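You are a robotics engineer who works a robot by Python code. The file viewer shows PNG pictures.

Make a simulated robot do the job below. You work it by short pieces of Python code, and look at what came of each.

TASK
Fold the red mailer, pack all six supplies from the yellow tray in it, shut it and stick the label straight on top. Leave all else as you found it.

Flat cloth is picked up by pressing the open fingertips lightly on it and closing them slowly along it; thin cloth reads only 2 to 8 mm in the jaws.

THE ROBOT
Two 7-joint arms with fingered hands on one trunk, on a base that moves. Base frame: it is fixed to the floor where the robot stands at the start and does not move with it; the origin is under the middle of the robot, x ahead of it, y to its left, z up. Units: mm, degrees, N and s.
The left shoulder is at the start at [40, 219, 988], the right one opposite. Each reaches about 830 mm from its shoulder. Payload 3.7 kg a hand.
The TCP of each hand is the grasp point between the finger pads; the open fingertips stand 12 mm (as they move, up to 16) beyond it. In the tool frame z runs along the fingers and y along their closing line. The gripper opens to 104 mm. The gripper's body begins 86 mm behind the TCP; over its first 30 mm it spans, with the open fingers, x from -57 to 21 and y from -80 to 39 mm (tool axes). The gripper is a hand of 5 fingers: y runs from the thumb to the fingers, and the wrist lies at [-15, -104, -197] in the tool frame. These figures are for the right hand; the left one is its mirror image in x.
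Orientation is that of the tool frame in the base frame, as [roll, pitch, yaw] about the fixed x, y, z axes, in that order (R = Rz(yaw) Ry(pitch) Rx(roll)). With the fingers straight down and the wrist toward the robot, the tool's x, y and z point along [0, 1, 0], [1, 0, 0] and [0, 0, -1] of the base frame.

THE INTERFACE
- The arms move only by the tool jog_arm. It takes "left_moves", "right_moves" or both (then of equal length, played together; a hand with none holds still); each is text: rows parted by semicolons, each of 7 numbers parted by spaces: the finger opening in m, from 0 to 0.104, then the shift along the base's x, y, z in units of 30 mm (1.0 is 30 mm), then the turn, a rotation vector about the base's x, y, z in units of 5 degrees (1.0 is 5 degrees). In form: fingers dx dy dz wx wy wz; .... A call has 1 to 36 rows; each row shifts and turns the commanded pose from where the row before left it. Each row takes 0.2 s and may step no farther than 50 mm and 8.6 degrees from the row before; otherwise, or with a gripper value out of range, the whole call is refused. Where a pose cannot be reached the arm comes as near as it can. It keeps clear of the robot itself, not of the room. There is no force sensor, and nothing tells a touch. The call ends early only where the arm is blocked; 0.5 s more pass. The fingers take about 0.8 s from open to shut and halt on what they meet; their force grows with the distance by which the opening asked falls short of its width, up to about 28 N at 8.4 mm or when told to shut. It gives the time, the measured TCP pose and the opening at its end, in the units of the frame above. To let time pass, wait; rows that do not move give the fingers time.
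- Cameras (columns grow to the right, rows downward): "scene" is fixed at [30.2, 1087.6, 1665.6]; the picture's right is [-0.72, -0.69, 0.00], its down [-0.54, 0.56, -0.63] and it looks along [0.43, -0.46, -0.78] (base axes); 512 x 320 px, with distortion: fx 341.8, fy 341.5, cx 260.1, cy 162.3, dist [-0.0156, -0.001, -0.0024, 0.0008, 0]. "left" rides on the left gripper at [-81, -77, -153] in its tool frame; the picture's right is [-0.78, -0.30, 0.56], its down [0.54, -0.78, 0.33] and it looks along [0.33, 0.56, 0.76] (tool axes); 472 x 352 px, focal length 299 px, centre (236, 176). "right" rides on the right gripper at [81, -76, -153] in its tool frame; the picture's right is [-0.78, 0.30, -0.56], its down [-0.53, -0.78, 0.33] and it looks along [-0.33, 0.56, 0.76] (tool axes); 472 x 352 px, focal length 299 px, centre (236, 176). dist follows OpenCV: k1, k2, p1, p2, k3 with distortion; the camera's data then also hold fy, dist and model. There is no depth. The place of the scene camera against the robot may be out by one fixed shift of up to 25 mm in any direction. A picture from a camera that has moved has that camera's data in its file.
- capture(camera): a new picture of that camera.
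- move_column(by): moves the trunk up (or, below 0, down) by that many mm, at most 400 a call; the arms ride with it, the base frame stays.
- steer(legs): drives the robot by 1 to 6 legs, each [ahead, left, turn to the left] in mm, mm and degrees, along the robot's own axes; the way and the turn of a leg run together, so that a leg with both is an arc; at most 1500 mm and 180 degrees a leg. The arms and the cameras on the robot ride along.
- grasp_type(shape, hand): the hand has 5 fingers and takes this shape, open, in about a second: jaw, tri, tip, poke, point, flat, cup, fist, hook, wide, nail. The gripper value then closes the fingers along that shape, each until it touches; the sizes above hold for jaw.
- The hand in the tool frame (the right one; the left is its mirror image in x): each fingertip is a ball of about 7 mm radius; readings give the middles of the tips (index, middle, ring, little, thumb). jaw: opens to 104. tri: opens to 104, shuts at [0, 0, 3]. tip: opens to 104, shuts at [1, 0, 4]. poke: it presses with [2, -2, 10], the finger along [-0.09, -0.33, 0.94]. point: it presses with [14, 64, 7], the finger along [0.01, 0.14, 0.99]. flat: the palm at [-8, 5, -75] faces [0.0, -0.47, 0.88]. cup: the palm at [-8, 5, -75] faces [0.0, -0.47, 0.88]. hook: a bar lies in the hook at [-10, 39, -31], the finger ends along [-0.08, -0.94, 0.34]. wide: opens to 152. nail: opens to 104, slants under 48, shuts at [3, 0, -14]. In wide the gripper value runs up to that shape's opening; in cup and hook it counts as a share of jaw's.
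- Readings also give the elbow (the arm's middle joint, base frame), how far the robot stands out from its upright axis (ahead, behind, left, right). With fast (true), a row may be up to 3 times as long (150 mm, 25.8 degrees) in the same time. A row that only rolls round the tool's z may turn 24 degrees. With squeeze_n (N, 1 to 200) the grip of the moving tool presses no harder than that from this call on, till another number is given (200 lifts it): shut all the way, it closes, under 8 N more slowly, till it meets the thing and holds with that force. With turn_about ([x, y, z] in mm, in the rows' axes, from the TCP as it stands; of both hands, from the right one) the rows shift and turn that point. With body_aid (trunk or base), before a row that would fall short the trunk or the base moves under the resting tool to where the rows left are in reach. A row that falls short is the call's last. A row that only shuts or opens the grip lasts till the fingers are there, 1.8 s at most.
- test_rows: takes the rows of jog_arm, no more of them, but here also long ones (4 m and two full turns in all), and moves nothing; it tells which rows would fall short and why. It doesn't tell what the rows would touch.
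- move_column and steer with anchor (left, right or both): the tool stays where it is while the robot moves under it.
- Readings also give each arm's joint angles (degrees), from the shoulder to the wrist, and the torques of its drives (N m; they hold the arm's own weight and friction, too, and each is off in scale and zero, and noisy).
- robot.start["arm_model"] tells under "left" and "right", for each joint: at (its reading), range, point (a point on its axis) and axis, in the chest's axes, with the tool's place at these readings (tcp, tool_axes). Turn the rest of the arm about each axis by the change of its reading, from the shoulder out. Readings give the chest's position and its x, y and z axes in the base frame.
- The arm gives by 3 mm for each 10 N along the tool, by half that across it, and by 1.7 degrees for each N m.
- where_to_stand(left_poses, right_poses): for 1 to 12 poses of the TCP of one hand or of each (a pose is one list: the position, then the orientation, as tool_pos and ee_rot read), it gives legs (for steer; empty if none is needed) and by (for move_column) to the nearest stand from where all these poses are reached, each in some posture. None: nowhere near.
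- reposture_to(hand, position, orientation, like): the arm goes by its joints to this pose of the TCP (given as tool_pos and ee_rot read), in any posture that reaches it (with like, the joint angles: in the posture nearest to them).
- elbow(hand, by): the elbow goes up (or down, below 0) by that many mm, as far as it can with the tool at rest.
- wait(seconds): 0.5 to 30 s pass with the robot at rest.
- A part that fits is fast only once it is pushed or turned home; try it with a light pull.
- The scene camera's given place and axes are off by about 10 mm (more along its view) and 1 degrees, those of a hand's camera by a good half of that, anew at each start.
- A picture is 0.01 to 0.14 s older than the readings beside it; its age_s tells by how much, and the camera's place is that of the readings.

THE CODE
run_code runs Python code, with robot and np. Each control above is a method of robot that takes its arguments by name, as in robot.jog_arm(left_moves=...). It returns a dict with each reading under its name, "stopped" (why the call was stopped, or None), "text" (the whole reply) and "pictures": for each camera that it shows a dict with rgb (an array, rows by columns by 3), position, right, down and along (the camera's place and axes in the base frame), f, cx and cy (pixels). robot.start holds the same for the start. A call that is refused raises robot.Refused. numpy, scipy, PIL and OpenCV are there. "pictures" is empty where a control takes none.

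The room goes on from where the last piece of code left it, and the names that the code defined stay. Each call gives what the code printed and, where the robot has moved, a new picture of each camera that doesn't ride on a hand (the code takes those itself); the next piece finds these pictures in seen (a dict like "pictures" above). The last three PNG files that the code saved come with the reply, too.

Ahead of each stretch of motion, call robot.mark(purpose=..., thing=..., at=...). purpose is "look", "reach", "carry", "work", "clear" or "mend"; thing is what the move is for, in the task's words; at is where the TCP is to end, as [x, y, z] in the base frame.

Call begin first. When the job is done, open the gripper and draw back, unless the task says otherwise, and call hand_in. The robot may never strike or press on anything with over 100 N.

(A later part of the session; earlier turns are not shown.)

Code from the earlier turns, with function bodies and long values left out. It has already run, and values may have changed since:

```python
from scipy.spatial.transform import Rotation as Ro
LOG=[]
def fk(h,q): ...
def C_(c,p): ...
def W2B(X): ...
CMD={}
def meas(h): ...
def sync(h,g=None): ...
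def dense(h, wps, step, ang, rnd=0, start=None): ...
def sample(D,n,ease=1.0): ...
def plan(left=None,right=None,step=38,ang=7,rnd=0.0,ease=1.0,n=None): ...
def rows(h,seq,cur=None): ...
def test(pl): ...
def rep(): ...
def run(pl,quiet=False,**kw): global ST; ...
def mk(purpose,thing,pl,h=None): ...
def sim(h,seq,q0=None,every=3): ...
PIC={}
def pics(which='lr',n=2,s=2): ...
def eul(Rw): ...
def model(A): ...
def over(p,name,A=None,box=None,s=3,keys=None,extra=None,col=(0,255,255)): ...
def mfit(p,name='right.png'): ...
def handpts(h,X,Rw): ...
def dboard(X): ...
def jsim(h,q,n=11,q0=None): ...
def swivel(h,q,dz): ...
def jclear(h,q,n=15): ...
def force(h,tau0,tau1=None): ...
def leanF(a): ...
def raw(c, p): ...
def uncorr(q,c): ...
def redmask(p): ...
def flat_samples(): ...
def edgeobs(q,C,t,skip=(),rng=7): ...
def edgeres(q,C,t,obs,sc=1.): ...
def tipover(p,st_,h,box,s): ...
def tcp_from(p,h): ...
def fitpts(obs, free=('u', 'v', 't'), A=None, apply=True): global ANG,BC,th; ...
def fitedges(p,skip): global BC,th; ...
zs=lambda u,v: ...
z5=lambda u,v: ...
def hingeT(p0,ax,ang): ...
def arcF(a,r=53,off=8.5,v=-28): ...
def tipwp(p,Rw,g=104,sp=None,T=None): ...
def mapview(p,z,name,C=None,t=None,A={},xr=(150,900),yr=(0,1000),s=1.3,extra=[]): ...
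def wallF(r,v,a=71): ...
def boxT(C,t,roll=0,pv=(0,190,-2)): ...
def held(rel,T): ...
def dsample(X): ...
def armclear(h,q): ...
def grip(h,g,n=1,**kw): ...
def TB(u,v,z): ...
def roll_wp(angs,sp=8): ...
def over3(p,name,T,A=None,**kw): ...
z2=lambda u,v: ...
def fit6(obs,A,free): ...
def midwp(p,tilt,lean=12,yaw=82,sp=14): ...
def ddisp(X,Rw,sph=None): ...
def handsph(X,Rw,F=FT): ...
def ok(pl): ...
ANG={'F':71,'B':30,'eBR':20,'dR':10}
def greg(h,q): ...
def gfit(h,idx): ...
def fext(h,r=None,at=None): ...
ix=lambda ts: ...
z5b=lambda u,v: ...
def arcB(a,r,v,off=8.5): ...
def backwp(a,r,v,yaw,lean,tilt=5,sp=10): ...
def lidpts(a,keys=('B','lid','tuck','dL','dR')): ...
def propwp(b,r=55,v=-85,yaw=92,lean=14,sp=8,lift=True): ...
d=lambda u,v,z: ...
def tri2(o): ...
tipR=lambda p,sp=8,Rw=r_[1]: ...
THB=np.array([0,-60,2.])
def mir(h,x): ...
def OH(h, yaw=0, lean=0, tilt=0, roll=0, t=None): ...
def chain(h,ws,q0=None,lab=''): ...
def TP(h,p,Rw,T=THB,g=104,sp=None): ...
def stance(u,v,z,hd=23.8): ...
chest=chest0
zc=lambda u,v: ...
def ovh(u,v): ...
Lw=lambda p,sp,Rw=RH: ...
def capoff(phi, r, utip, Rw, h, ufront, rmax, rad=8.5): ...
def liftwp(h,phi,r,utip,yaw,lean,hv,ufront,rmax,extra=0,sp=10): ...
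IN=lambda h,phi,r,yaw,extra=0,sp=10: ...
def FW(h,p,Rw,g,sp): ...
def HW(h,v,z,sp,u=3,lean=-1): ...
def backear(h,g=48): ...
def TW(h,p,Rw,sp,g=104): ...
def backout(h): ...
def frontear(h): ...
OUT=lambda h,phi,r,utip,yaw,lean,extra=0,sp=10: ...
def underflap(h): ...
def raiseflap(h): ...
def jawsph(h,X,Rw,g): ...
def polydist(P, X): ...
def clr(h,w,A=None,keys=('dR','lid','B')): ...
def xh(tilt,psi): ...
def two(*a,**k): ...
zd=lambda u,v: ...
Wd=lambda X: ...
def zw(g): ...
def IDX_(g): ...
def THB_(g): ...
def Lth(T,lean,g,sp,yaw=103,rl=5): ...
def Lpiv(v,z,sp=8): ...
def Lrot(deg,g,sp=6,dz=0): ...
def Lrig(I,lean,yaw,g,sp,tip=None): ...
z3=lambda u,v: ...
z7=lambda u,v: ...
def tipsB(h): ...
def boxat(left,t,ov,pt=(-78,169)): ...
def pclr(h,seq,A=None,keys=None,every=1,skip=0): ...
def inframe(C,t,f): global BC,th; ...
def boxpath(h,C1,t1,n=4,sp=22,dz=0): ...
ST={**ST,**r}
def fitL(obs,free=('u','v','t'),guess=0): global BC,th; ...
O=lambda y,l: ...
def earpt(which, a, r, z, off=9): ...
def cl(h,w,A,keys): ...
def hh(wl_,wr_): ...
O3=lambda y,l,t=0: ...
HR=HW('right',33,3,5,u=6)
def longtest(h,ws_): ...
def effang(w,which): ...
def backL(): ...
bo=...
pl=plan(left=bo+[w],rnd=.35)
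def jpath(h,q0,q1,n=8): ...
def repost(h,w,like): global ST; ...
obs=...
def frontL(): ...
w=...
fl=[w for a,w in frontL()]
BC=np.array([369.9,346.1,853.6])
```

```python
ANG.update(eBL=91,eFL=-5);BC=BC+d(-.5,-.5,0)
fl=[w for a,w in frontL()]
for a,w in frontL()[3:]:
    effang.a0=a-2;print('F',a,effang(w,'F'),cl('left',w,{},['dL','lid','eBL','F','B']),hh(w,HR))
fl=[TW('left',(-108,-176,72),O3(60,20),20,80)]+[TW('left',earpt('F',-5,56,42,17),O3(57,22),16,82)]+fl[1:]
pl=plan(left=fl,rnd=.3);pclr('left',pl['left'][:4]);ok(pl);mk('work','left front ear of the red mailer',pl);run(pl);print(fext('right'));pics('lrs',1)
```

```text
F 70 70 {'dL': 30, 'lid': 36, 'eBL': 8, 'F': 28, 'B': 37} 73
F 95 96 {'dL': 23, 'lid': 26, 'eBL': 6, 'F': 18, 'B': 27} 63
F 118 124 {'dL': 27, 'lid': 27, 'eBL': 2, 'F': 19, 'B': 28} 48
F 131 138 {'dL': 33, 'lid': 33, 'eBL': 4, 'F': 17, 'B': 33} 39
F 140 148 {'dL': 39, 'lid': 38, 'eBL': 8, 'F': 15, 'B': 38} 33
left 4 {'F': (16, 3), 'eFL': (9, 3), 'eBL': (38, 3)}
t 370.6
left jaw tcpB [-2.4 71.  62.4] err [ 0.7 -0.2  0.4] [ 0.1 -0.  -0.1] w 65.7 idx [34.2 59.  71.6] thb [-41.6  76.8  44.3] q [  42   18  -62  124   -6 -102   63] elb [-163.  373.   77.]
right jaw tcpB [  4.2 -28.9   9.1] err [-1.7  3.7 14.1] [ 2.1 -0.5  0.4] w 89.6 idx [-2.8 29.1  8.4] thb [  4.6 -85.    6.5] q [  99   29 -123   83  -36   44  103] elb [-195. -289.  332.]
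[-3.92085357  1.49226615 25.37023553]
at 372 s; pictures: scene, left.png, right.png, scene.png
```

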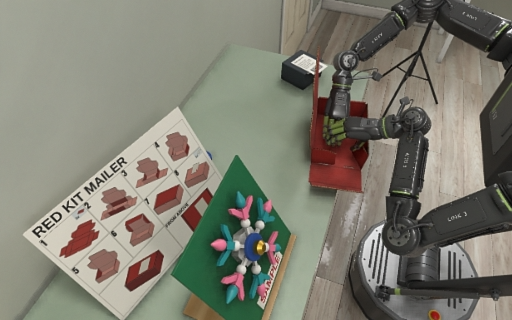

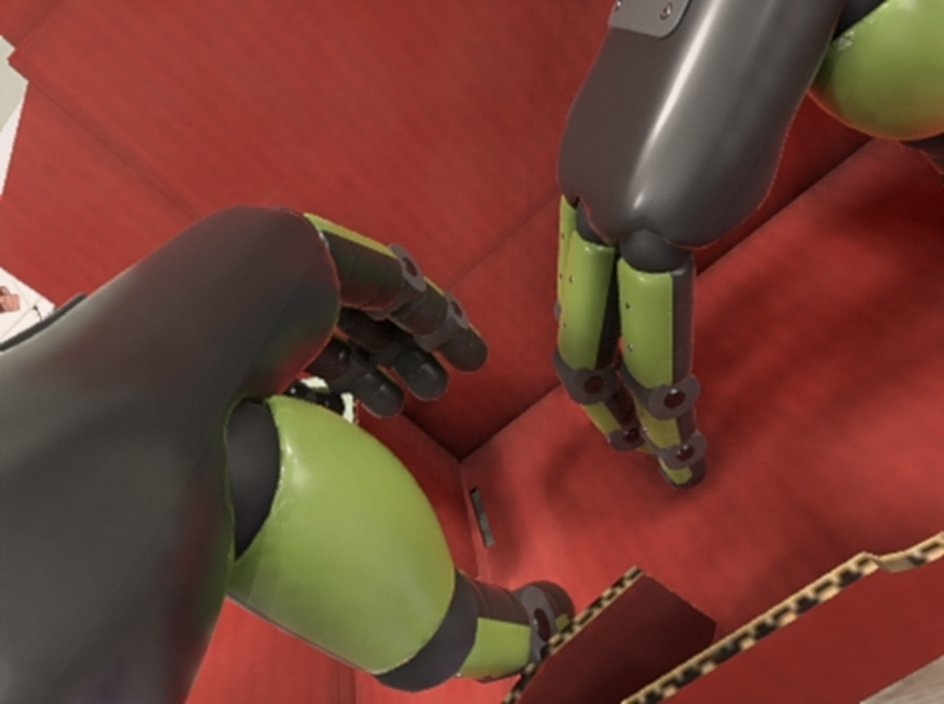

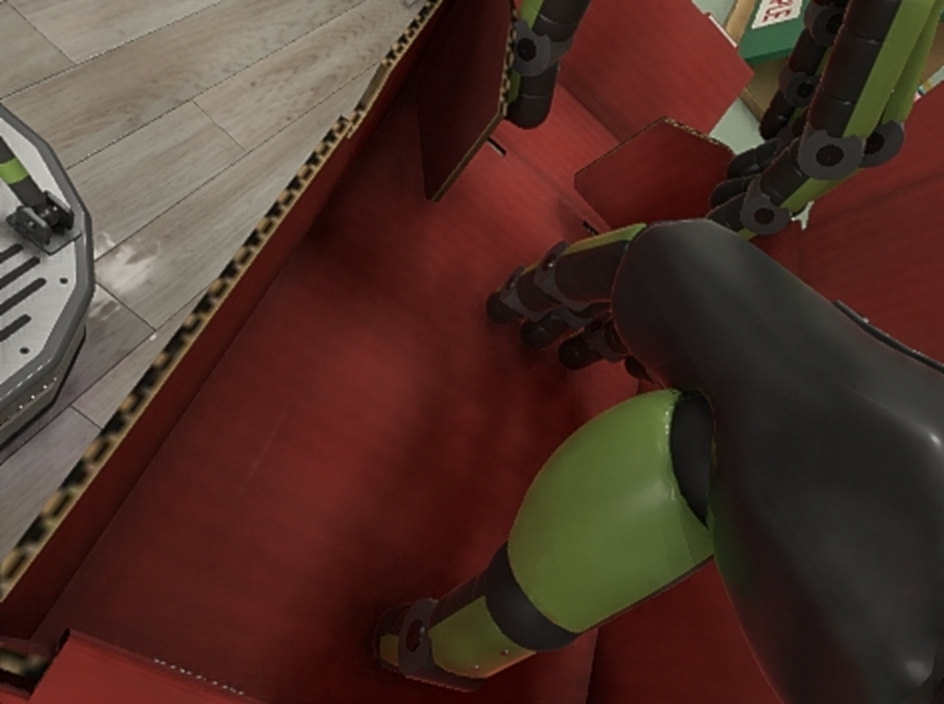

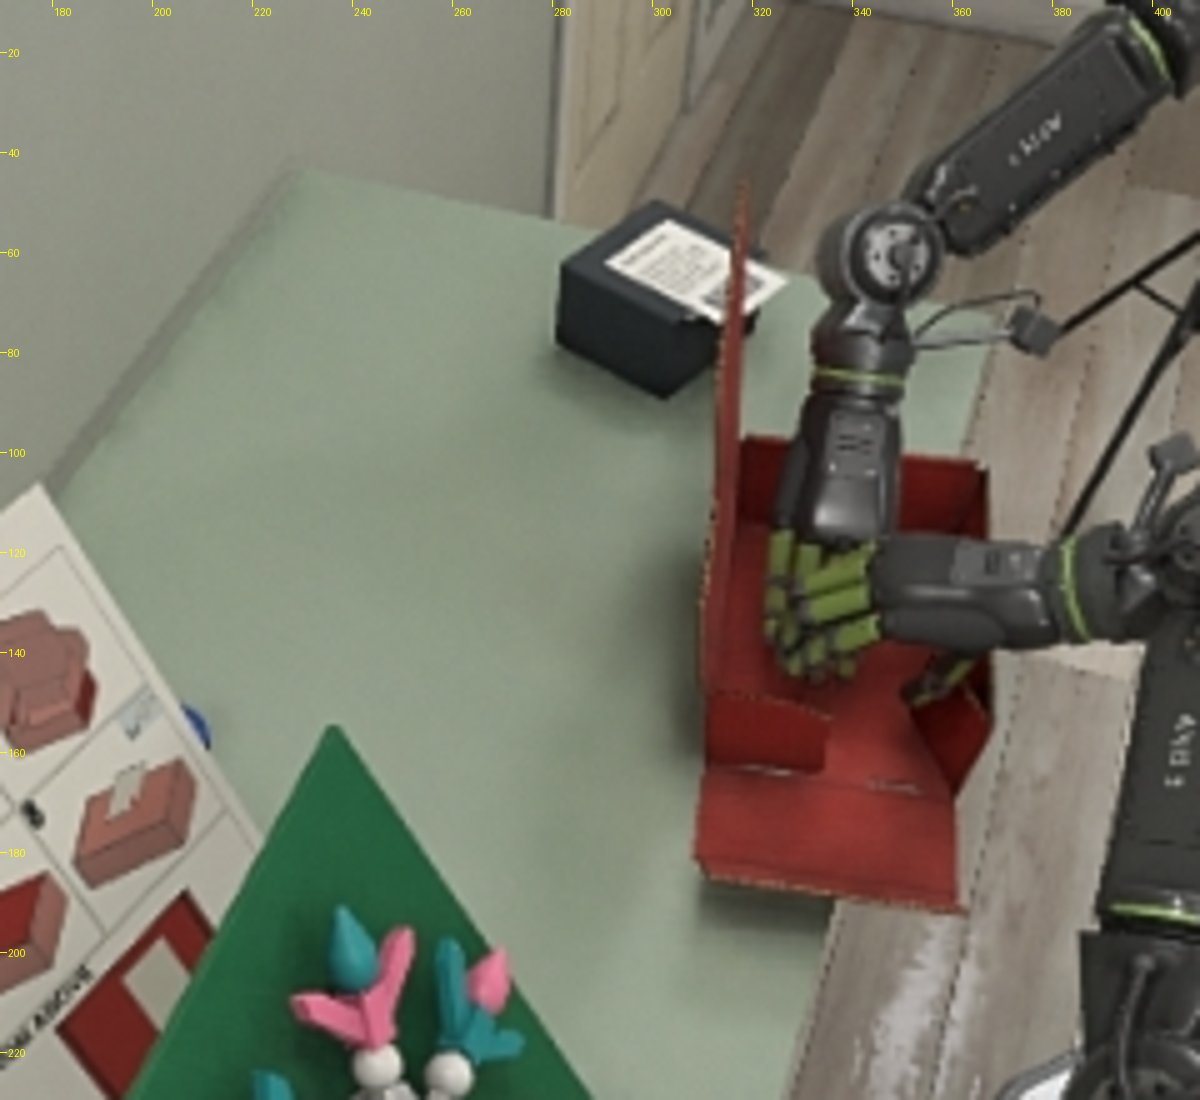

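```python
obs=[(PIC['l'],('eFL',3),z2(637,570)),(PIC['l'],('eFL',2),z2(716,624)),(PIC['r'],('eFL',3),z2(505,112)),(PIC['r'],('eFL',2),z2(433,199)),(PIC['l'],(25,111.5,0),z2(489,546)),(PIC['l'],(56,111.5,0),z2(474,490))]
fitpts(obs,free=('u','v','eFL','F'),A={**ANG,'eFL':145},apply=False)
ANG.update(eFL=92)
w0=OUT('left',0,52,-57,25,55,5,12);p0=W2B(w0[0]+w0[1]@THB);print(p0)
uf=[TW('left',earpt('F',118,56,52,10),O3(12,24),18,66),TW('left',earpt('F',88,56,84,12),O3(26,28),24,78),TW('left',(-42,-180,84),O3(46,36),30,96),TW('left',(-78,-212,44),O3(52,46),28),TW('left',(-104,-212,-8),O3(42,53),26),TW('left',(-100,-192,p0[2]-2),O3(30,55),20),w0]
chain('left',uf)
pl=plan(left=uf,rnd=.35);pclr('left',pl['left'],keys=['dL','lid','iL','oL','eBL','F','B']);pclr('left',pl['left'][4:],keys=['eFL']);test(pl)
for phi,w in zip((18,45,68,90),raiseflap('left')):
    print(phi,cl('left',w,{'oL':phi},['dL','lid','iL','oL','eBL','eFL','F']),hh(w,HR),W2B(w[0]+w[1]@THB).round(),W2B(w[0]+w[1]@mir('left',IDX_(104))).round())
```

```text
{'u': np.float64(1.7), 'v': np.float64(1.3), 'eFL': np.float64(155.7), 'F': np.float64(84.3)} res [ 0.7  0.6 -1.6 -1.7 -1.8  1.9 -0.4  3.6 -0.6  1.4 -1.   1.5]
[-57.         169.         -34.96055047]
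 l [ 7. 88. 71.] [ 33  20 -53 128  -9 -94  53] e0 elb [-197.  387.   55.] wr [-162.  140.  209.] smp 311
 l [  6. 110. 108.] [ 36  34 -48 135   8 -80  48] e0 elb [-193.  457.   89.] wr [-154.  204.  233.] smp 320
 l [-12. 148. 119.] [ 29  59 -42 137  25 -39  42] e0 elb [-248.  570.  159.] wr [-140.  303.  217.] smp 321
 l [-53. 181.  89.] [ -5  66 -23 137   4 -10  50] e0 elb [-335.  604.  165.] wr [-174.  359.  151.] smp 322
 l [-79. 189.  41.] [-29  42 -11 134 -14  -3  43] e0 elb [-450.  544.   84.] wr [-232.  348.   77.] smp 351
 l [-72. 176.  14.] [-32  21 -13 131 -26  -3  37] e0 elb [-508.  451.   38.] wr [-256.  300.   41.] smp 374
 l [-27. 155.  15.] [-22  16 -17 126 -35 -11  42] e0 elb [-469.  418.   10.] wr [-222.  262.   43.] smp 350
left 18 {'dL': (26, 2), 'lid': (27, 2), 'iL': (4, 15), 'oL': (-1, 17), 'eBL': (6, 0), 'F': (18, 0), 'B': (32, 1), 'tab': (28, 17)}
left 14 {'eFL': (18, 13), 'tab': (28, 13)}
TEST 18 every row is in reach
left fingertips at the last pose, as now bent (base frame): [[289.0, 458.0, 899.0], [286.0, 475.0, 899.0], [281.0, 491.0, 902.0], [271.0, 505.0, 911.0], [243.0, 458.0, 834.0]]
18 {'dL': 66, 'lid': 80, 'iL': -10, 'oL': -1, 'eBL': 33, 'eFL': 35, 'F': 54} 106 [-57. 178.  -7.] [  2. 140.  90.]
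45 {'dL': 58, 'lid': 66, 'iL': 0, 'oL': 0, 'eBL': 55, 'eFL': 47, 'F': 52} 110 [-48. 168.  35.] [  2. 115. 129.]
68 {'dL': 39, 'lid': 40, 'iL': 5, 'oL': 1, 'eBL': 38, 'eFL': 28, 'F': 57} 92 [-22. 149.  50.] [  8.  80. 143.]
90 {'dL': 36, 'lid': 32, 'iL': 13, 'oL': 1, 'eBL': 8, 'eFL': 9, 'F': 70} 73 [ -0. 127.  52.] [  4.  52. 145.]
at 374 s; pictures: scene
```

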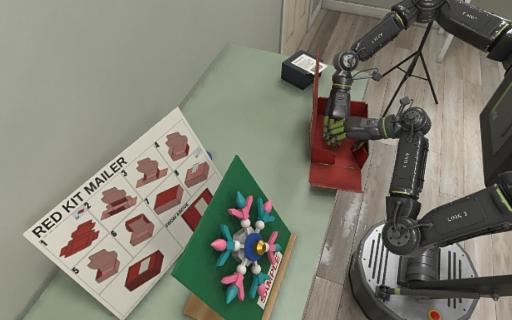

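```python
ws=[TW('left',earpt('F',122,56,50,10),O3(12,23),18,66),TW('left',earpt('F',100,54,64,11),O3(16,25),18,68),TW('left',(-27,-116,88),O3(20,26),18,72)]
pl=plan(left=ws,rnd=.3);pclr('left',pl['left'],keys=['dL','lid','iL','oL','eBL','F','B']);ok(pl);mk('clear','left front ear of the red mailer',pl);run(pl);pics('lr',1);over(PIC['r'],'a.png',box=(150,0,420,180),s=5)
for phi in(0,10,20,32,45):
    res=[]
    for r_ in(44,52):
      for yaw in(10,18,26,34,42):
        for ut in (-60,-50):
          w=OUT('left',phi,r_,ut,yaw,55);c=cl('left',w,{'oL':phi},['iL','eBL','eFL']);res.append((min(c.values()),r_,yaw,ut))
    print(phi,sorted(res)[::-1][:7])
```

```text
left 5 {'dL': (25, 4), 'lid': (26, 4), 'eBL': (6, 0), 'F': (18, 0), 'B': (31, 1)}
t 378.9
left jaw tcpB [  8.4 102.5 110. ] err [-0.7 -0.4  0.5] [ 0.2 -0.2  0.1] w 72.0 idx [ 44.3  83.6 124.5] thb [-26.7 115.5  87.8] q [ 44  31 -56 134   5 -90  57] elb [-159.  439.  107.]
right jaw tcpB [  3.8 -29.2  10.2] err [-2.2  3.4 15.2] [ 2.4 -0.6  0.4] w 90.9 idx [-3.2 28.8  9.8] thb [  4.2 -85.3   7.3] q [  99   29 -123   83  -35   44  103] elb [-196. -290.  333.]
0 [(20, 44, 10, -60), (16, 44, 18, -60), (15, 52, 10, -60), (14, 44, 10, -50), (11, 52, 18, -60), (10, 44, 26, -60), (9, 44, 18, -50)]
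10 [(8, 44, 10, -60), (3, 44, 18, -60), (2, 52, 10, -60), (0, 44, 26, -60), (0, 44, 10, -50), (-2, 52, 18, -60), (-3, 44, 18, -50)]
20 [(-8, 52, 18, -60), (-9, 52, 26, -60), (-9, 52, 10, -60), (-11, 52, 42, -60), (-11, 52, 34, -60), (-11, 52, 26, -50), (-11, 52, 18, -50)]
32 [(-8, 52, 42, -60), (-8, 52, 26, -60), (-8, 44, 10, -60), (-9, 52, 42, -50), (-9, 52, 34, -60), (-9, 52, 18, -60), (-10, 52, 10, -60)]
45 [(-5, 52, 42, -60), (-6, 52, 42, -50), (-6, 52, 34, -60), (-6, 44, 10, -60), (-7, 52, 34, -50), (-7, 52, 26, -60), (-7, 44, 42, -60)]
at 380 s; pictures: scene, left.png, right.png, a.png
```

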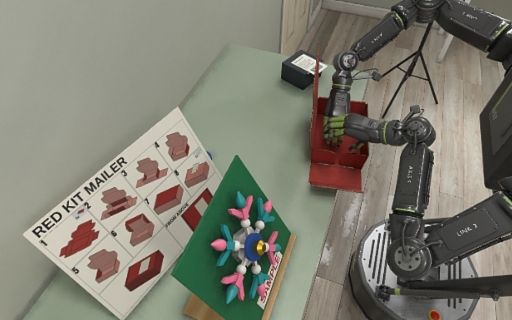

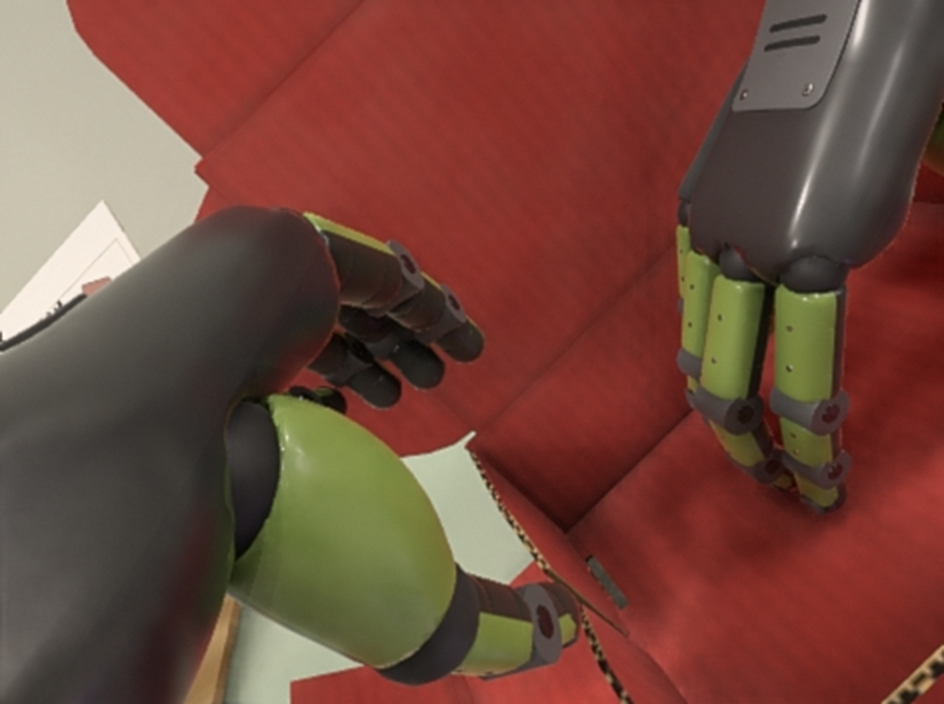

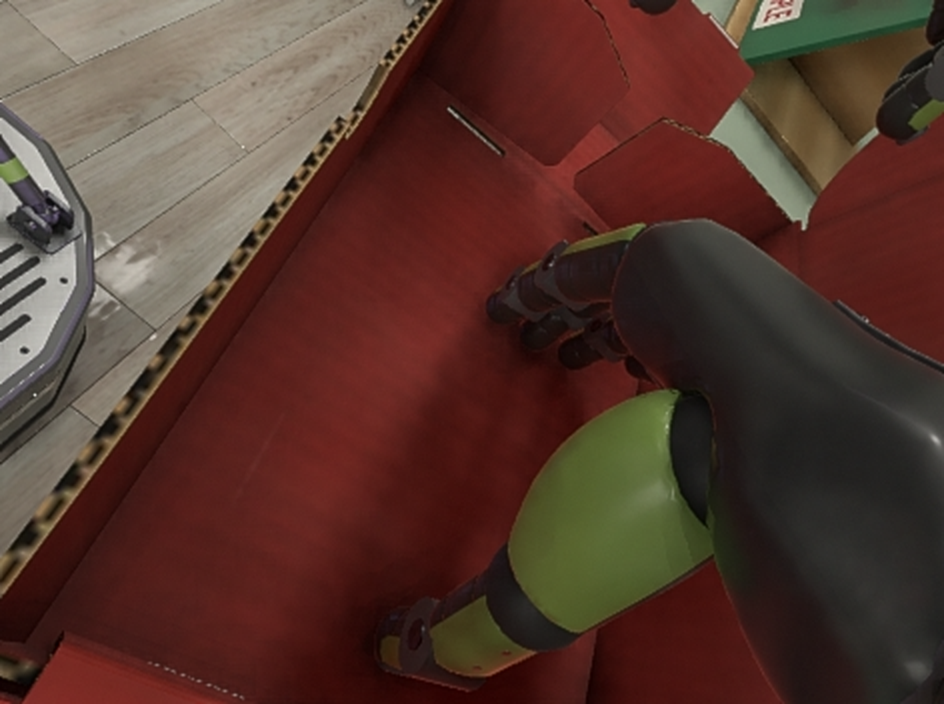

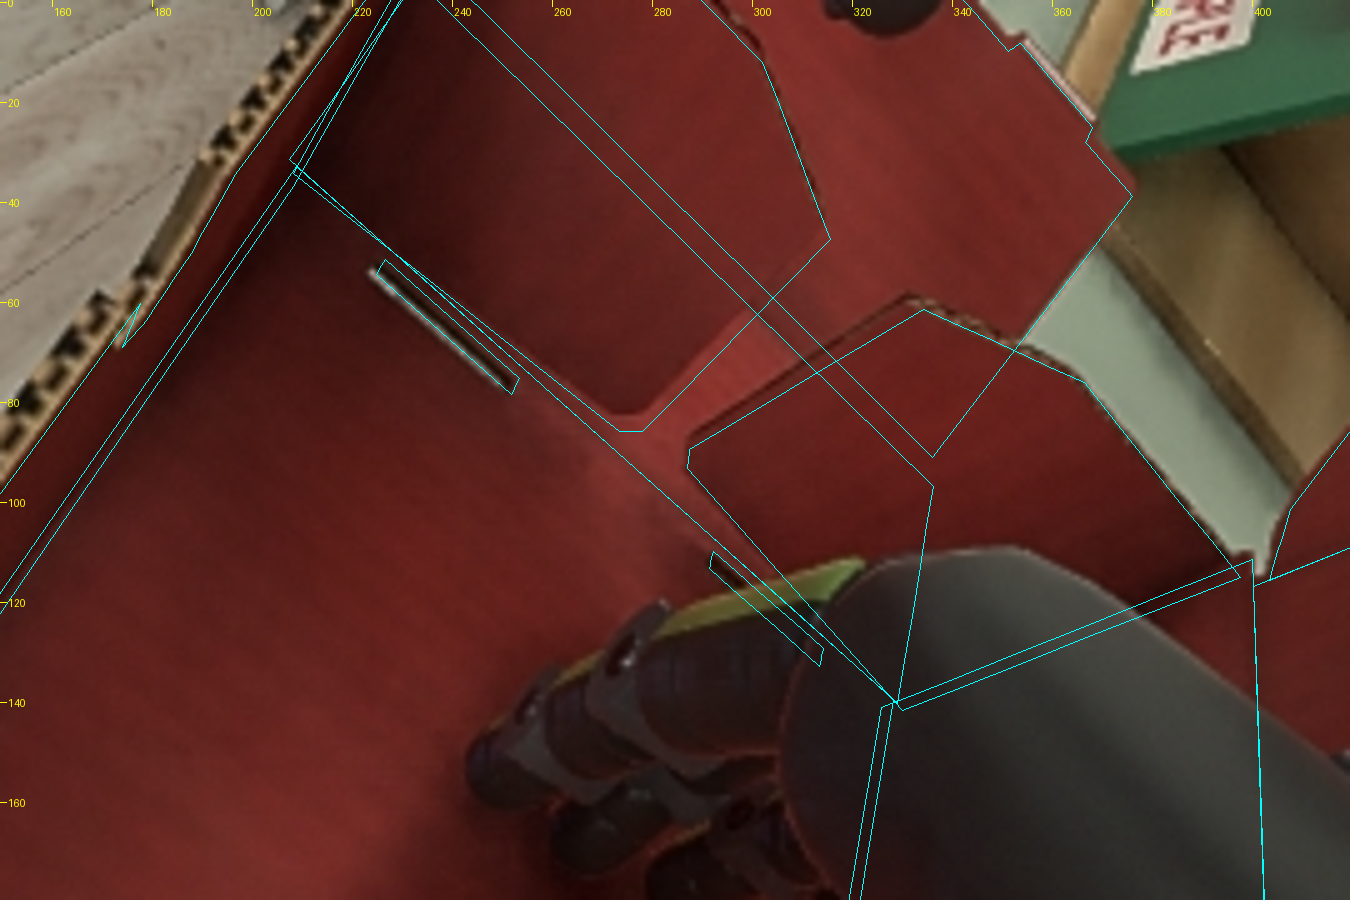

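```python
ANG.update(eFL=91,eBL=90)
q=[-25,20,-15,126,-35,-11,42]
for phi,yaws in((0,(15,25,35)),(12,(15,25,35)),(25,(20,30,40)),(38,(25,35,45)),(52,(35,45,55)),(68,(50,62,72)),(90,(75,85))):
    s=''
    for lean in(52,62,72,82):
      s+=f' |{lean}:'
      for yaw in yaws:
          ut={0:-57,12:-57,25:-57,38:-54,52:-46,68:-28,90:-8}[phi]
          w=OUT('left',phi,54,ut,yaw,lean);c=cl('left',w,{'oL':phi},['iL']);s+=f' {c["iL"]}'
    print(phi,yaws,s)
```

```text
0 (15, 25, 35)  |52: 8 3 -2 |62: 12 7 -1 |72: 12 9 1 |82: 12 8 4
12 (15, 25, 35)  |52: -8 -10 -11 |62: -3 -5 -8 |72: 7 0 -3 |82: 11 8 5
25 (20, 30, 40)  |52: -10 -11 -9 |62: -4 -4 -7 |72: 4 1 -3 |82: 9 8 7
38 (25, 35, 45)  |52: -8 -8 -8 |62: -2 -3 -3 |72: 4 5 5 |82: 9 10 9
52 (35, 45, 55)  |52: -5 -4 -3 |62: 2 5 5 |72: 9 10 10 |82: 11 11 10
68 (50, 62, 72)  |52: -6 2 6 |62: 6 6 10 |72: 14 15 13 |82: 16 16 16
90 (75, 85)  |52: 12 14 |62: 16 16 |72: 16 16 |82: 16 16
at 380 s; pictures: none, as the robot has not moved
```

```python
w0=OUT('left',0,52,-57,24,76,4,12);p0=W2B(w0[0]+w0[1]@THB);print(p0)
uf=[TW('left',(-40,-172,86),O3(42,36),30,96),TW('left',(-76,-205,50),O3(48,50),28),TW('left',(-104,-205,2),O3(38,66),26),TW('left',(-98,-186,p0[2]-3),O3(27,75),20),w0]
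rf=[OUT('left',14,54,-57,24,78,0,8),OUT('left',32,55,-56,30,78,0,10),OUT('left',50,55,-47,44,76,0,12),OUT('left',68,56,-30,62,70,0,13),OUT('left',82,58,-16,78,63,0,12),OUT('left',90,60,-12,88,59,0,10)]
q=chain('left',uf+rf)
pl=plan(left=uf,rnd=.35);pclr('left',pl['left']);longtest('left',uf+rf)
for phi,w in zip((14,32,50,68,82,90),rf):
    print(phi,cl('left',w,{'oL':phi},['dL','lid','iL','oL','F']),hh(w,HR),W2B(w[0]+w[1]@THB).round())
Rm=(meas('right')[0],meas('right')[1],100)
def pan(t): return {'oL':90,'sL':min(100,t*.68),'iL':t-min(100,t*.68)}
for t in(80,90,100,110,120,130,140): print(t,cl('right',Rm,pan(t),['iL']),model({**ANG,**pan(t)})['iL'][[0,3]].round())
```

```text
[-57.         169.         -21.53989427]
 l [ -7. 143. 121.] [ 35  58 -48 138  17 -45  50] e0 elb [-233.  562.  160.] wr [-146.  288.  219.] smp 331
 l [-51. 178.  98.] [ -8  62 -22 138 -16 -13  66] e0 elb [-347.  596.  145.] wr [-186.  350.  144.] smp 330
 l [-87. 191.  58.] [-35  23  -4 131 -30  16  47] e0 elb [-518.  466.   50.] wr [-253.  340.   43.] smp 365
 l [-86. 180.  34.] [-35  11 -10 120  -5  28   9] e0 elb [-540.  404.   35.] wr [-273.  292.  -16.] smp 389
 l [-46. 164.  37.] [-26  14 -17 116  19  26 -15] e0 elb [-489.  413.   15.] wr [-237.  266.  -16.] smp 361
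 l [-47. 168.  59.] [-23  22 -23 119  38  30 -31] e0 elb [-467.  451.   22.] wr [-237.  269.   -3.] smp 360
 l [-47. 164.  78.] [-17  34 -29 123  53  32 -38] e0 elb [-422.  500.   41.] wr [-225.  284.   17.] smp 345
 l [-38. 151.  93.] [ -4  49 -38 122  57  31 -26] e0 elb [-350.  550.   83.] wr [-183.  313.   39.] smp 300
 l [-21. 131. 104.] [ 20  59 -54 116  44  27   7] e0 elb [-273.  570.  138.] wr [-112.  333.   73.] smp 236
 l [-11. 110. 109.] [ 44  58 -69 107  16  31  46] e0 elb [-216.  558.  174.] wr [-42. 332. 105.] smp 187
 l [-11.  98. 111.] [ 50  54 -70 100  -2  38  67] e0 elb [-191.  540.  178.] wr [ -4. 321. 123.] smp 164
left 16 {'lid': (28, 0), 'eFL': (13, 0), 'eBL': (39, 0), 'oL': (3, 15), 'iL': (9, 7), 'dL': (26, 0), 'tab': (28, 15)}
every row is in reach
left 
14 {'dL': 108, 'lid': 123, 'iL': 8, 'oL': -1, 'F': 51} 140 [-57. 172.  -1.]
32 {'dL': 104, 'lid': 121, 'iL': 6, 'oL': 1, 'F': 48} 137 [-56. 169.  19.]
50 {'dL': 90, 'lid': 104, 'iL': 12, 'oL': 1, 'F': 45} 126 [-47. 160.  34.]
68 {'dL': 65, 'lid': 72, 'iL': 14, 'oL': 1, 'F': 49} 109 [-30. 147.  47.]
82 {'dL': 50, 'lid': 50, 'iL': 12, 'oL': 1, 'F': 57} 93 [-16. 135.  55.]
90 {'dL': 47, 'lid': 52, 'iL': 11, 'oL': 1, 'F': 59} 86 [-12. 127.  58.]
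80 {'iL': 23} [[-74. 112.  73.]
 [-53.  40.  85.]]
90 {'iL': 14} [[-73. 112.  72.]
 [-53.  39.  72.]]
100 {'iL': 7} [[-74. 112.  71.]
 [-53.  40.  59.]]
110 {'iL': 4} [[-74. 112.  71.]
 [-53.  44.  46.]]
120 {'iL': 12} [[-74. 112.  70.]
 [-53.  49.  34.]]
130 {'iL': 20} [[-73. 112.  70.]
 [-53.  56.  23.]]
140 {'iL': 28} [[-74. 112.  69.]
 [-53.  66.  13.]]
at 382 s; pictures: scene
```

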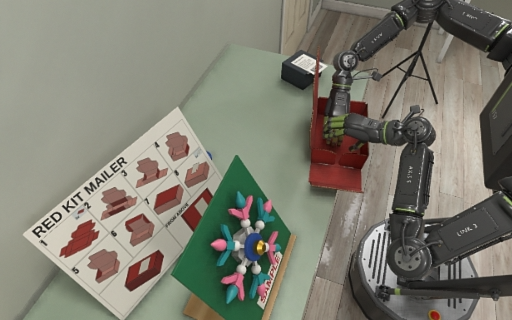

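```python
ok(pl);mk('reach','left side wall of the red mailer',pl);run(pl);pics('lrs',1);over(PIC['l'],'a.png',s=2)
```

```text
t 387.9
Traceback (most recent call last):
  File "code185", line 1, in <module>
    ok(pl);mk('reach','left side wall of the red mailer',pl);run(pl);pics('lrs',1);over(PIC['l'],'a.png',s=2)
                                                             ~~~^^^^
  File "code14", line 60, in run
    if not quiet: print('t',ST['clock']);rep()
                                         ~~~^^
  File "code14", line 47, in rep
    p,Rr=meas(h);e=(p-CMD[h][0])@BA(th);a=np.degrees(Ro.from_matrix(Rr@CMD[h][1].T).as_rotvec())@BA(th)
         ~~~~^^^
  File "code14", line 5, in meas
    def meas(h): return np.array(ST[h+'_tool_pos'],float),Rm(ST[h+'_ee_rot'])
                                                          ~~^^^^^^^^^^^^^^^^^
TypeError: 'tuple' object is not callable
at 388 s; pictures: scene
```

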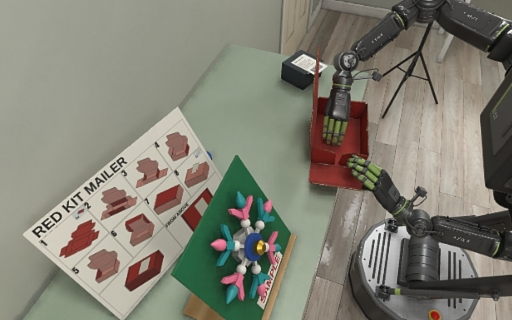

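```python
Rmeas=Rm
def Rm(e): return Ro.from_euler('xyz',e,degrees=True).as_matrix()
import types,builtins
used=set()
def names(co):
    s=set(co.co_names)
    for k in co.co_consts:
        if isinstance(k,types.CodeType): s|=names(k)
    return s
for k,f in list(globals().items()):
    if isinstance(f,types.FunctionType) and f.__globals__ is globals(): used|=names(f.__code__)
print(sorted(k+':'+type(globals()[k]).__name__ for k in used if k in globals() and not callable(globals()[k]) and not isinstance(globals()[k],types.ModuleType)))
rep();pics('lrs',1);over(PIC['l'],'a.png',s=2)
```

```text
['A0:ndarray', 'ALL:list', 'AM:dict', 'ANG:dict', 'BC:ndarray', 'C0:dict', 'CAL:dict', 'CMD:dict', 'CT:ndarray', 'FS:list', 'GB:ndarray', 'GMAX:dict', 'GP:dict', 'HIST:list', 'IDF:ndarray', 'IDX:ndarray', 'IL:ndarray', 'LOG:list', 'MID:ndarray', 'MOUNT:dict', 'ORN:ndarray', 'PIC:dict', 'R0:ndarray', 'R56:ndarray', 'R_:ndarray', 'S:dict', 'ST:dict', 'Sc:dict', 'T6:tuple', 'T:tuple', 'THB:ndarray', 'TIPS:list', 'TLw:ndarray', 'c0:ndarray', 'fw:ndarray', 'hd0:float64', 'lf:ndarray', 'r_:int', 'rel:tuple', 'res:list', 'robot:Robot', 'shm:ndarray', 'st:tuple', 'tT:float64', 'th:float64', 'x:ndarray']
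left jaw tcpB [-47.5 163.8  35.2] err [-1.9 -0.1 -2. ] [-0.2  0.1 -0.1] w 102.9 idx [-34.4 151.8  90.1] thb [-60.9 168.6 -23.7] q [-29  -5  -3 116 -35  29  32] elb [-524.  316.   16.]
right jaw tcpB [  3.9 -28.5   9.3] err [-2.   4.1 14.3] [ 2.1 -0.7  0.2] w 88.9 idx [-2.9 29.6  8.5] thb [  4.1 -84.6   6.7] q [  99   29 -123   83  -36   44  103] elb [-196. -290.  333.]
at 391 s; pictures: right.png, scene.png, a.png
```

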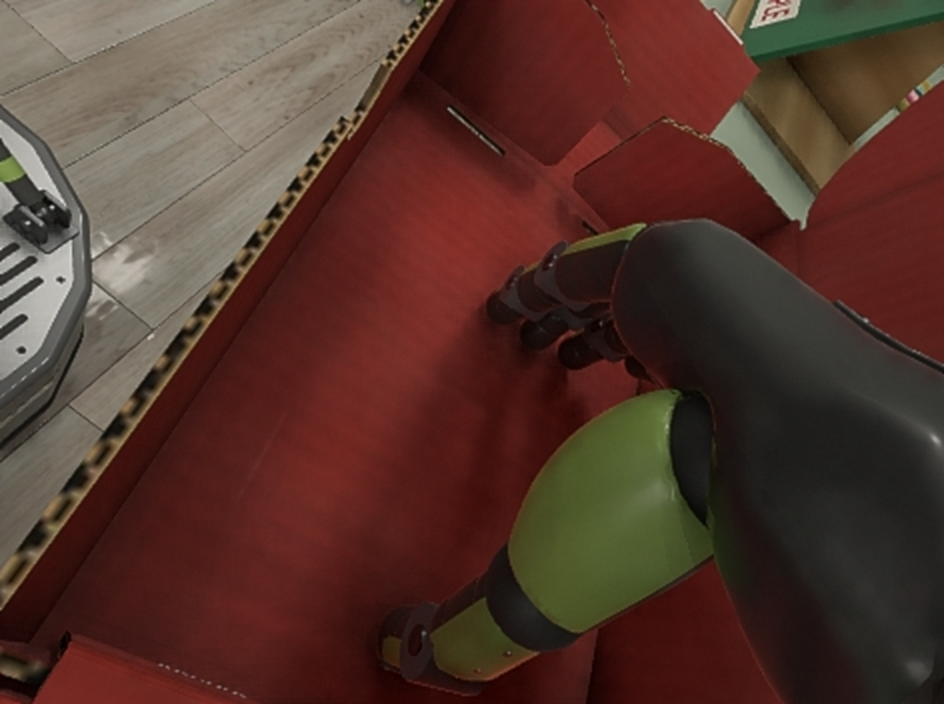

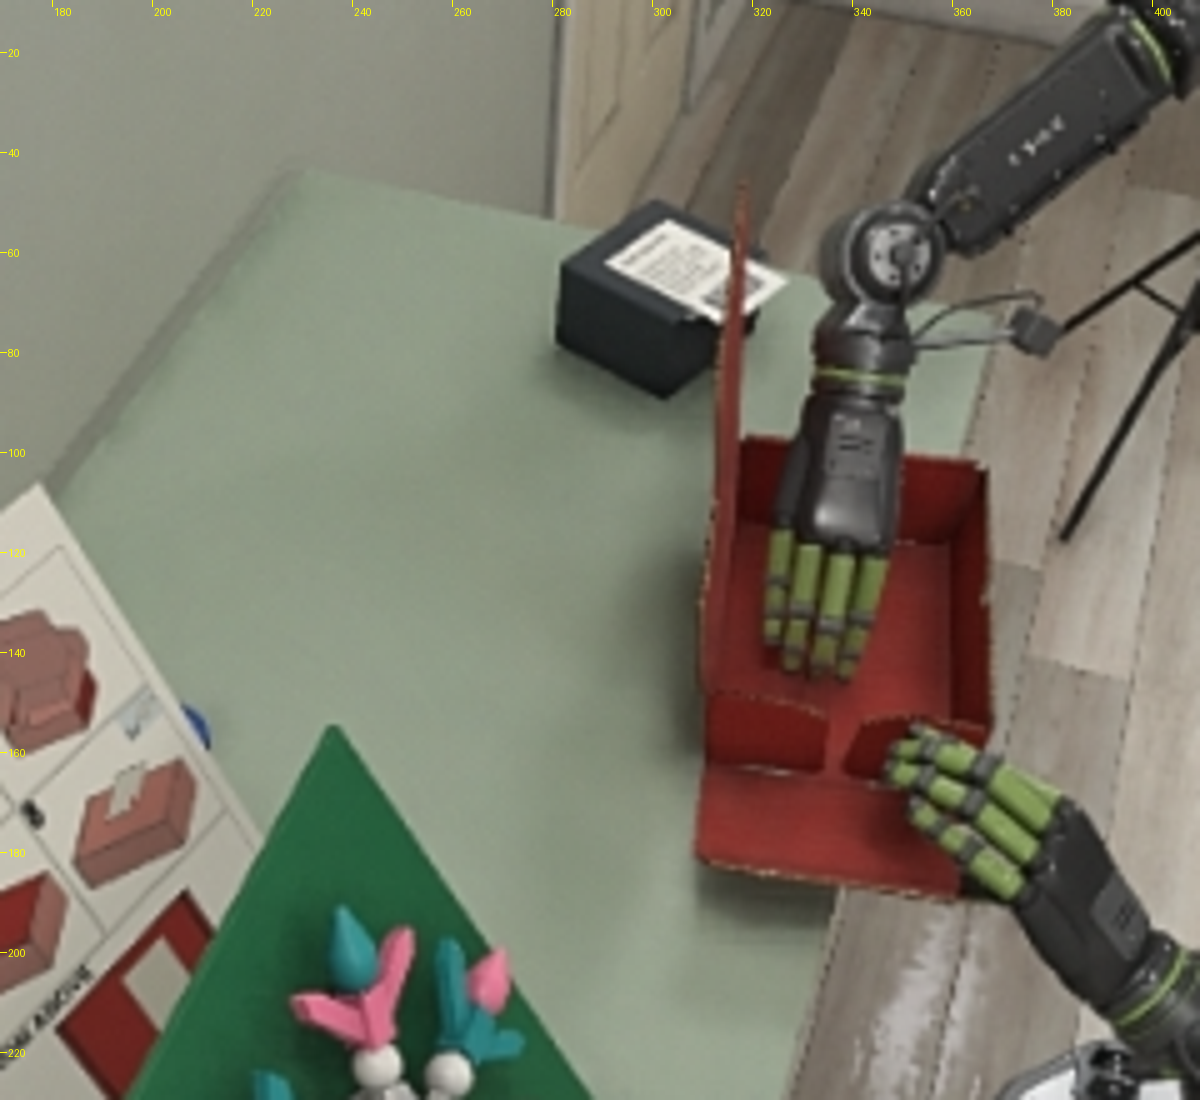

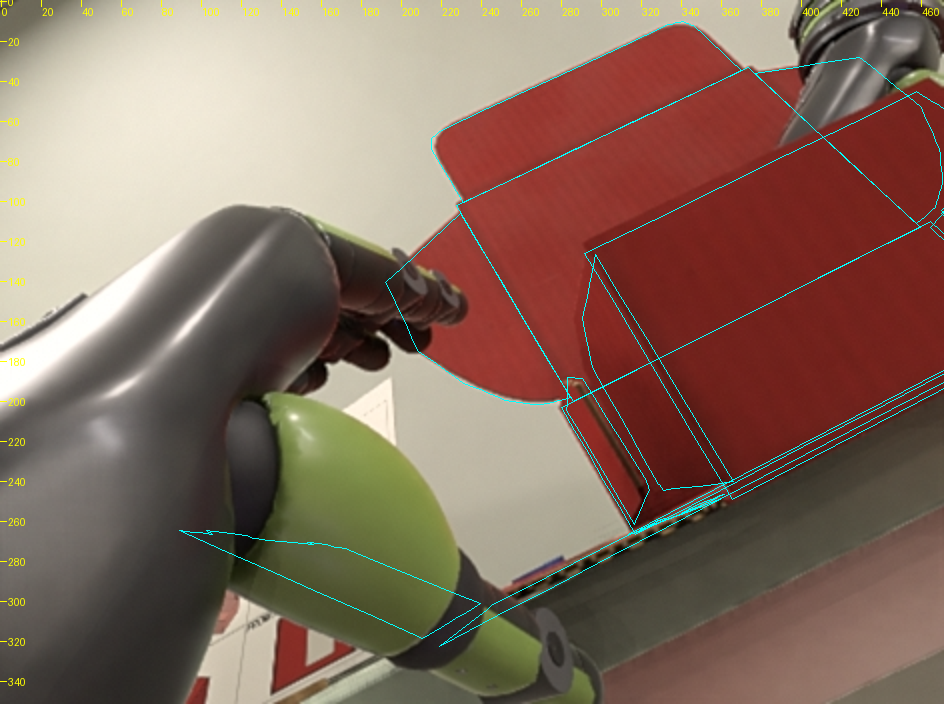

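```python
pl=plan(left=rf[:3],rnd=.3);ok(pl);mk('work','left side wall of the red mailer',pl);run(pl);print(fext('right'));pics('lrs',1)
```

```text
t 395.5
left jaw tcpB [-39.8 152.   91. ] err [-1.9  0.8 -1.9] [ 0.   0.  -0.1] w 94.2 idx [-31.7 136.1 145.8] thb [-48.3 162.2  35. ] q [-18  23 -11 122 -21  20  43] elb [-438.  457.   16.]
right jaw tcpB [  4.  -28.1   8.4] err [-1.9  4.5 13.4] [ 2.3 -0.8 -0. ] w 91.1 idx [-2.6 30.   7.8] thb [  2.9 -84.    4.3] q [  99   29 -123   84  -36   44  104] elb [-199. -292.  335.]
[-1.54606511  1.41992408 24.03306803]
at 397 s; pictures: scene, left.png, right.png, scene.png
```

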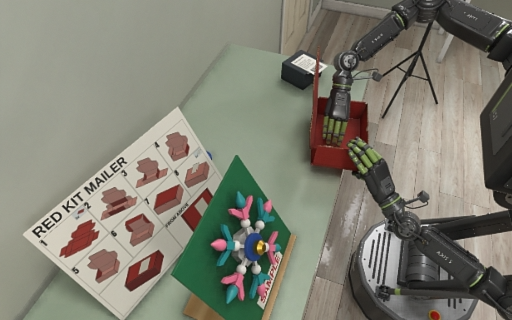

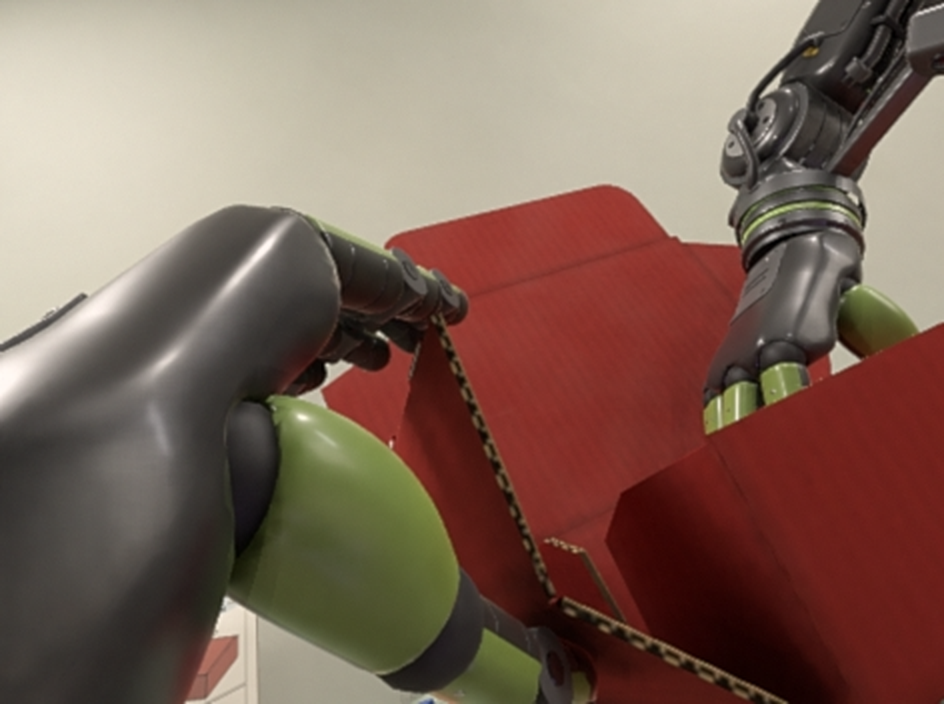

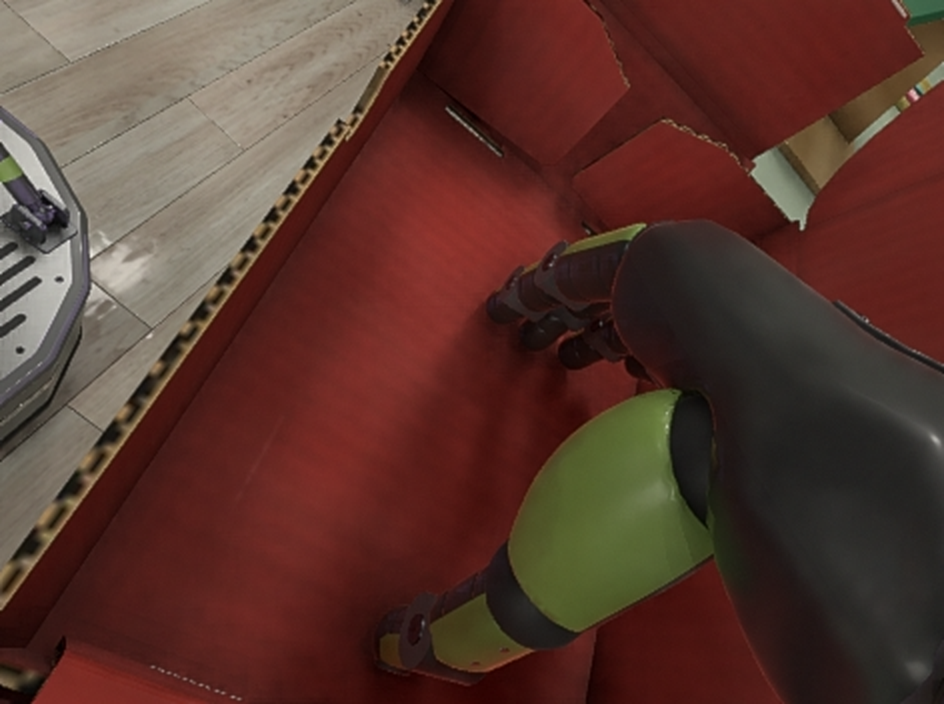

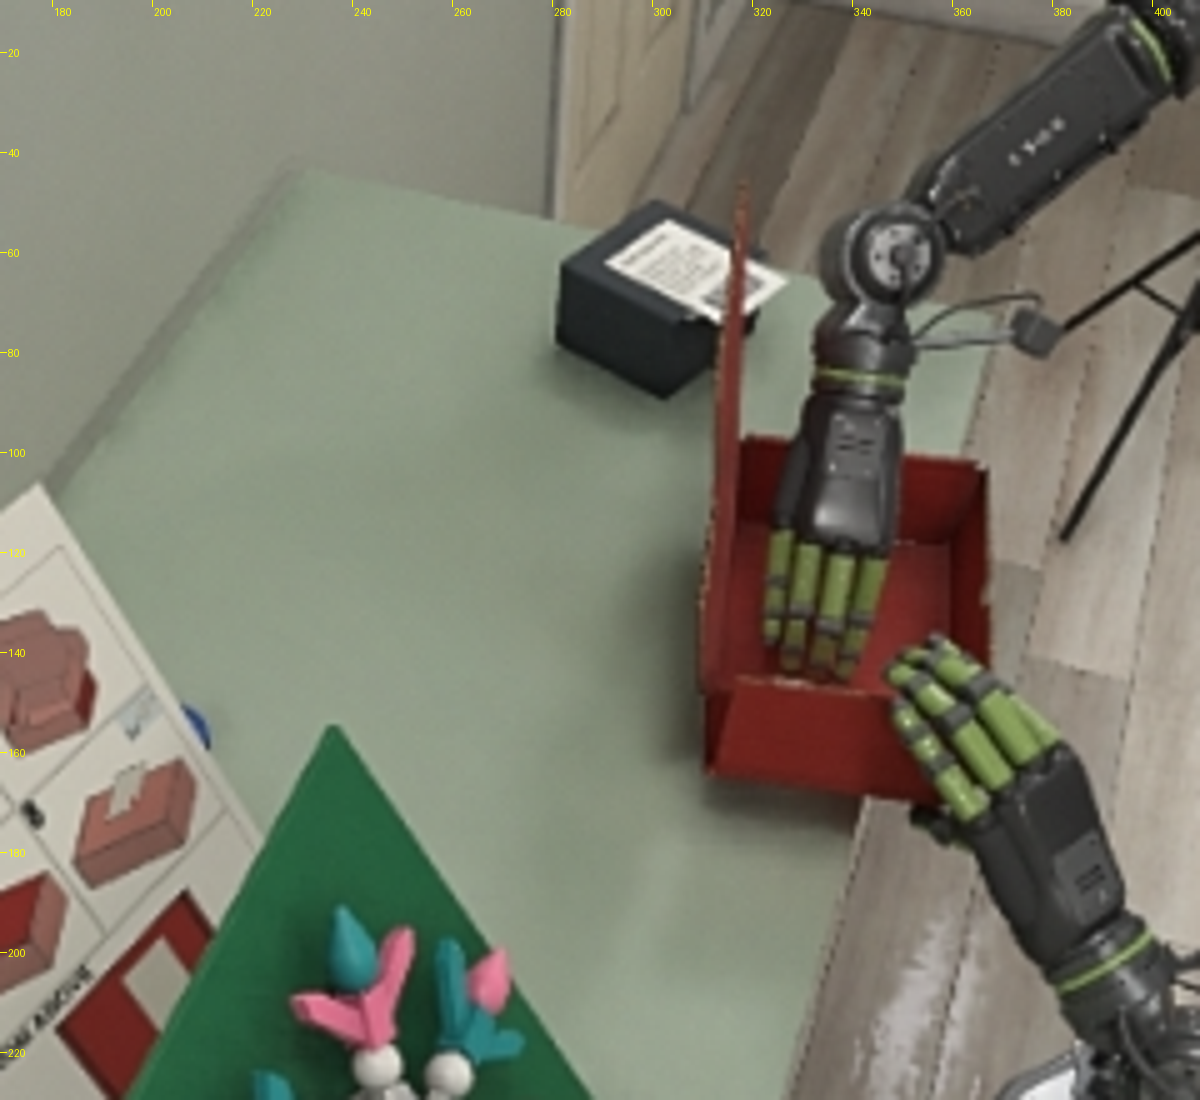

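```python
pl=plan(left=rf[3:],rnd=.3);ok(pl);mk('work','left side wall of the red mailer',pl);run(pl);print(fext('right'),fext('left'));pics('lrs',1)
```

```text
t 401.4
left jaw tcpB [-10.8  98.4 110.4] err [ 0.2  0.5 -0.6] [-0.2  0.1 -0. ] w 94.8 idx [-15.4  66.2 158. ] thb [-10.5 127.2  60.6] q [ 37  49 -51 100 -23  40  83] elb [-212.  526.  135.]
right jaw tcpB [  4.2 -28.8   8.3] err [-1.7  3.8 13.3] [ 2.2 -0.6 -0. ] w 91.1 idx [-2.4 29.3  7.6] thb [  1.5 -84.9   5.3] q [  99   29 -123   84  -36   44  104] elb [-199. -292.  335.]
[-3.18335313  0.20603664 25.62606638] [-0.59150777  1.87853869 -0.20219254]
at 403 s; pictures: scene, left.png, right.png, scene.png
```

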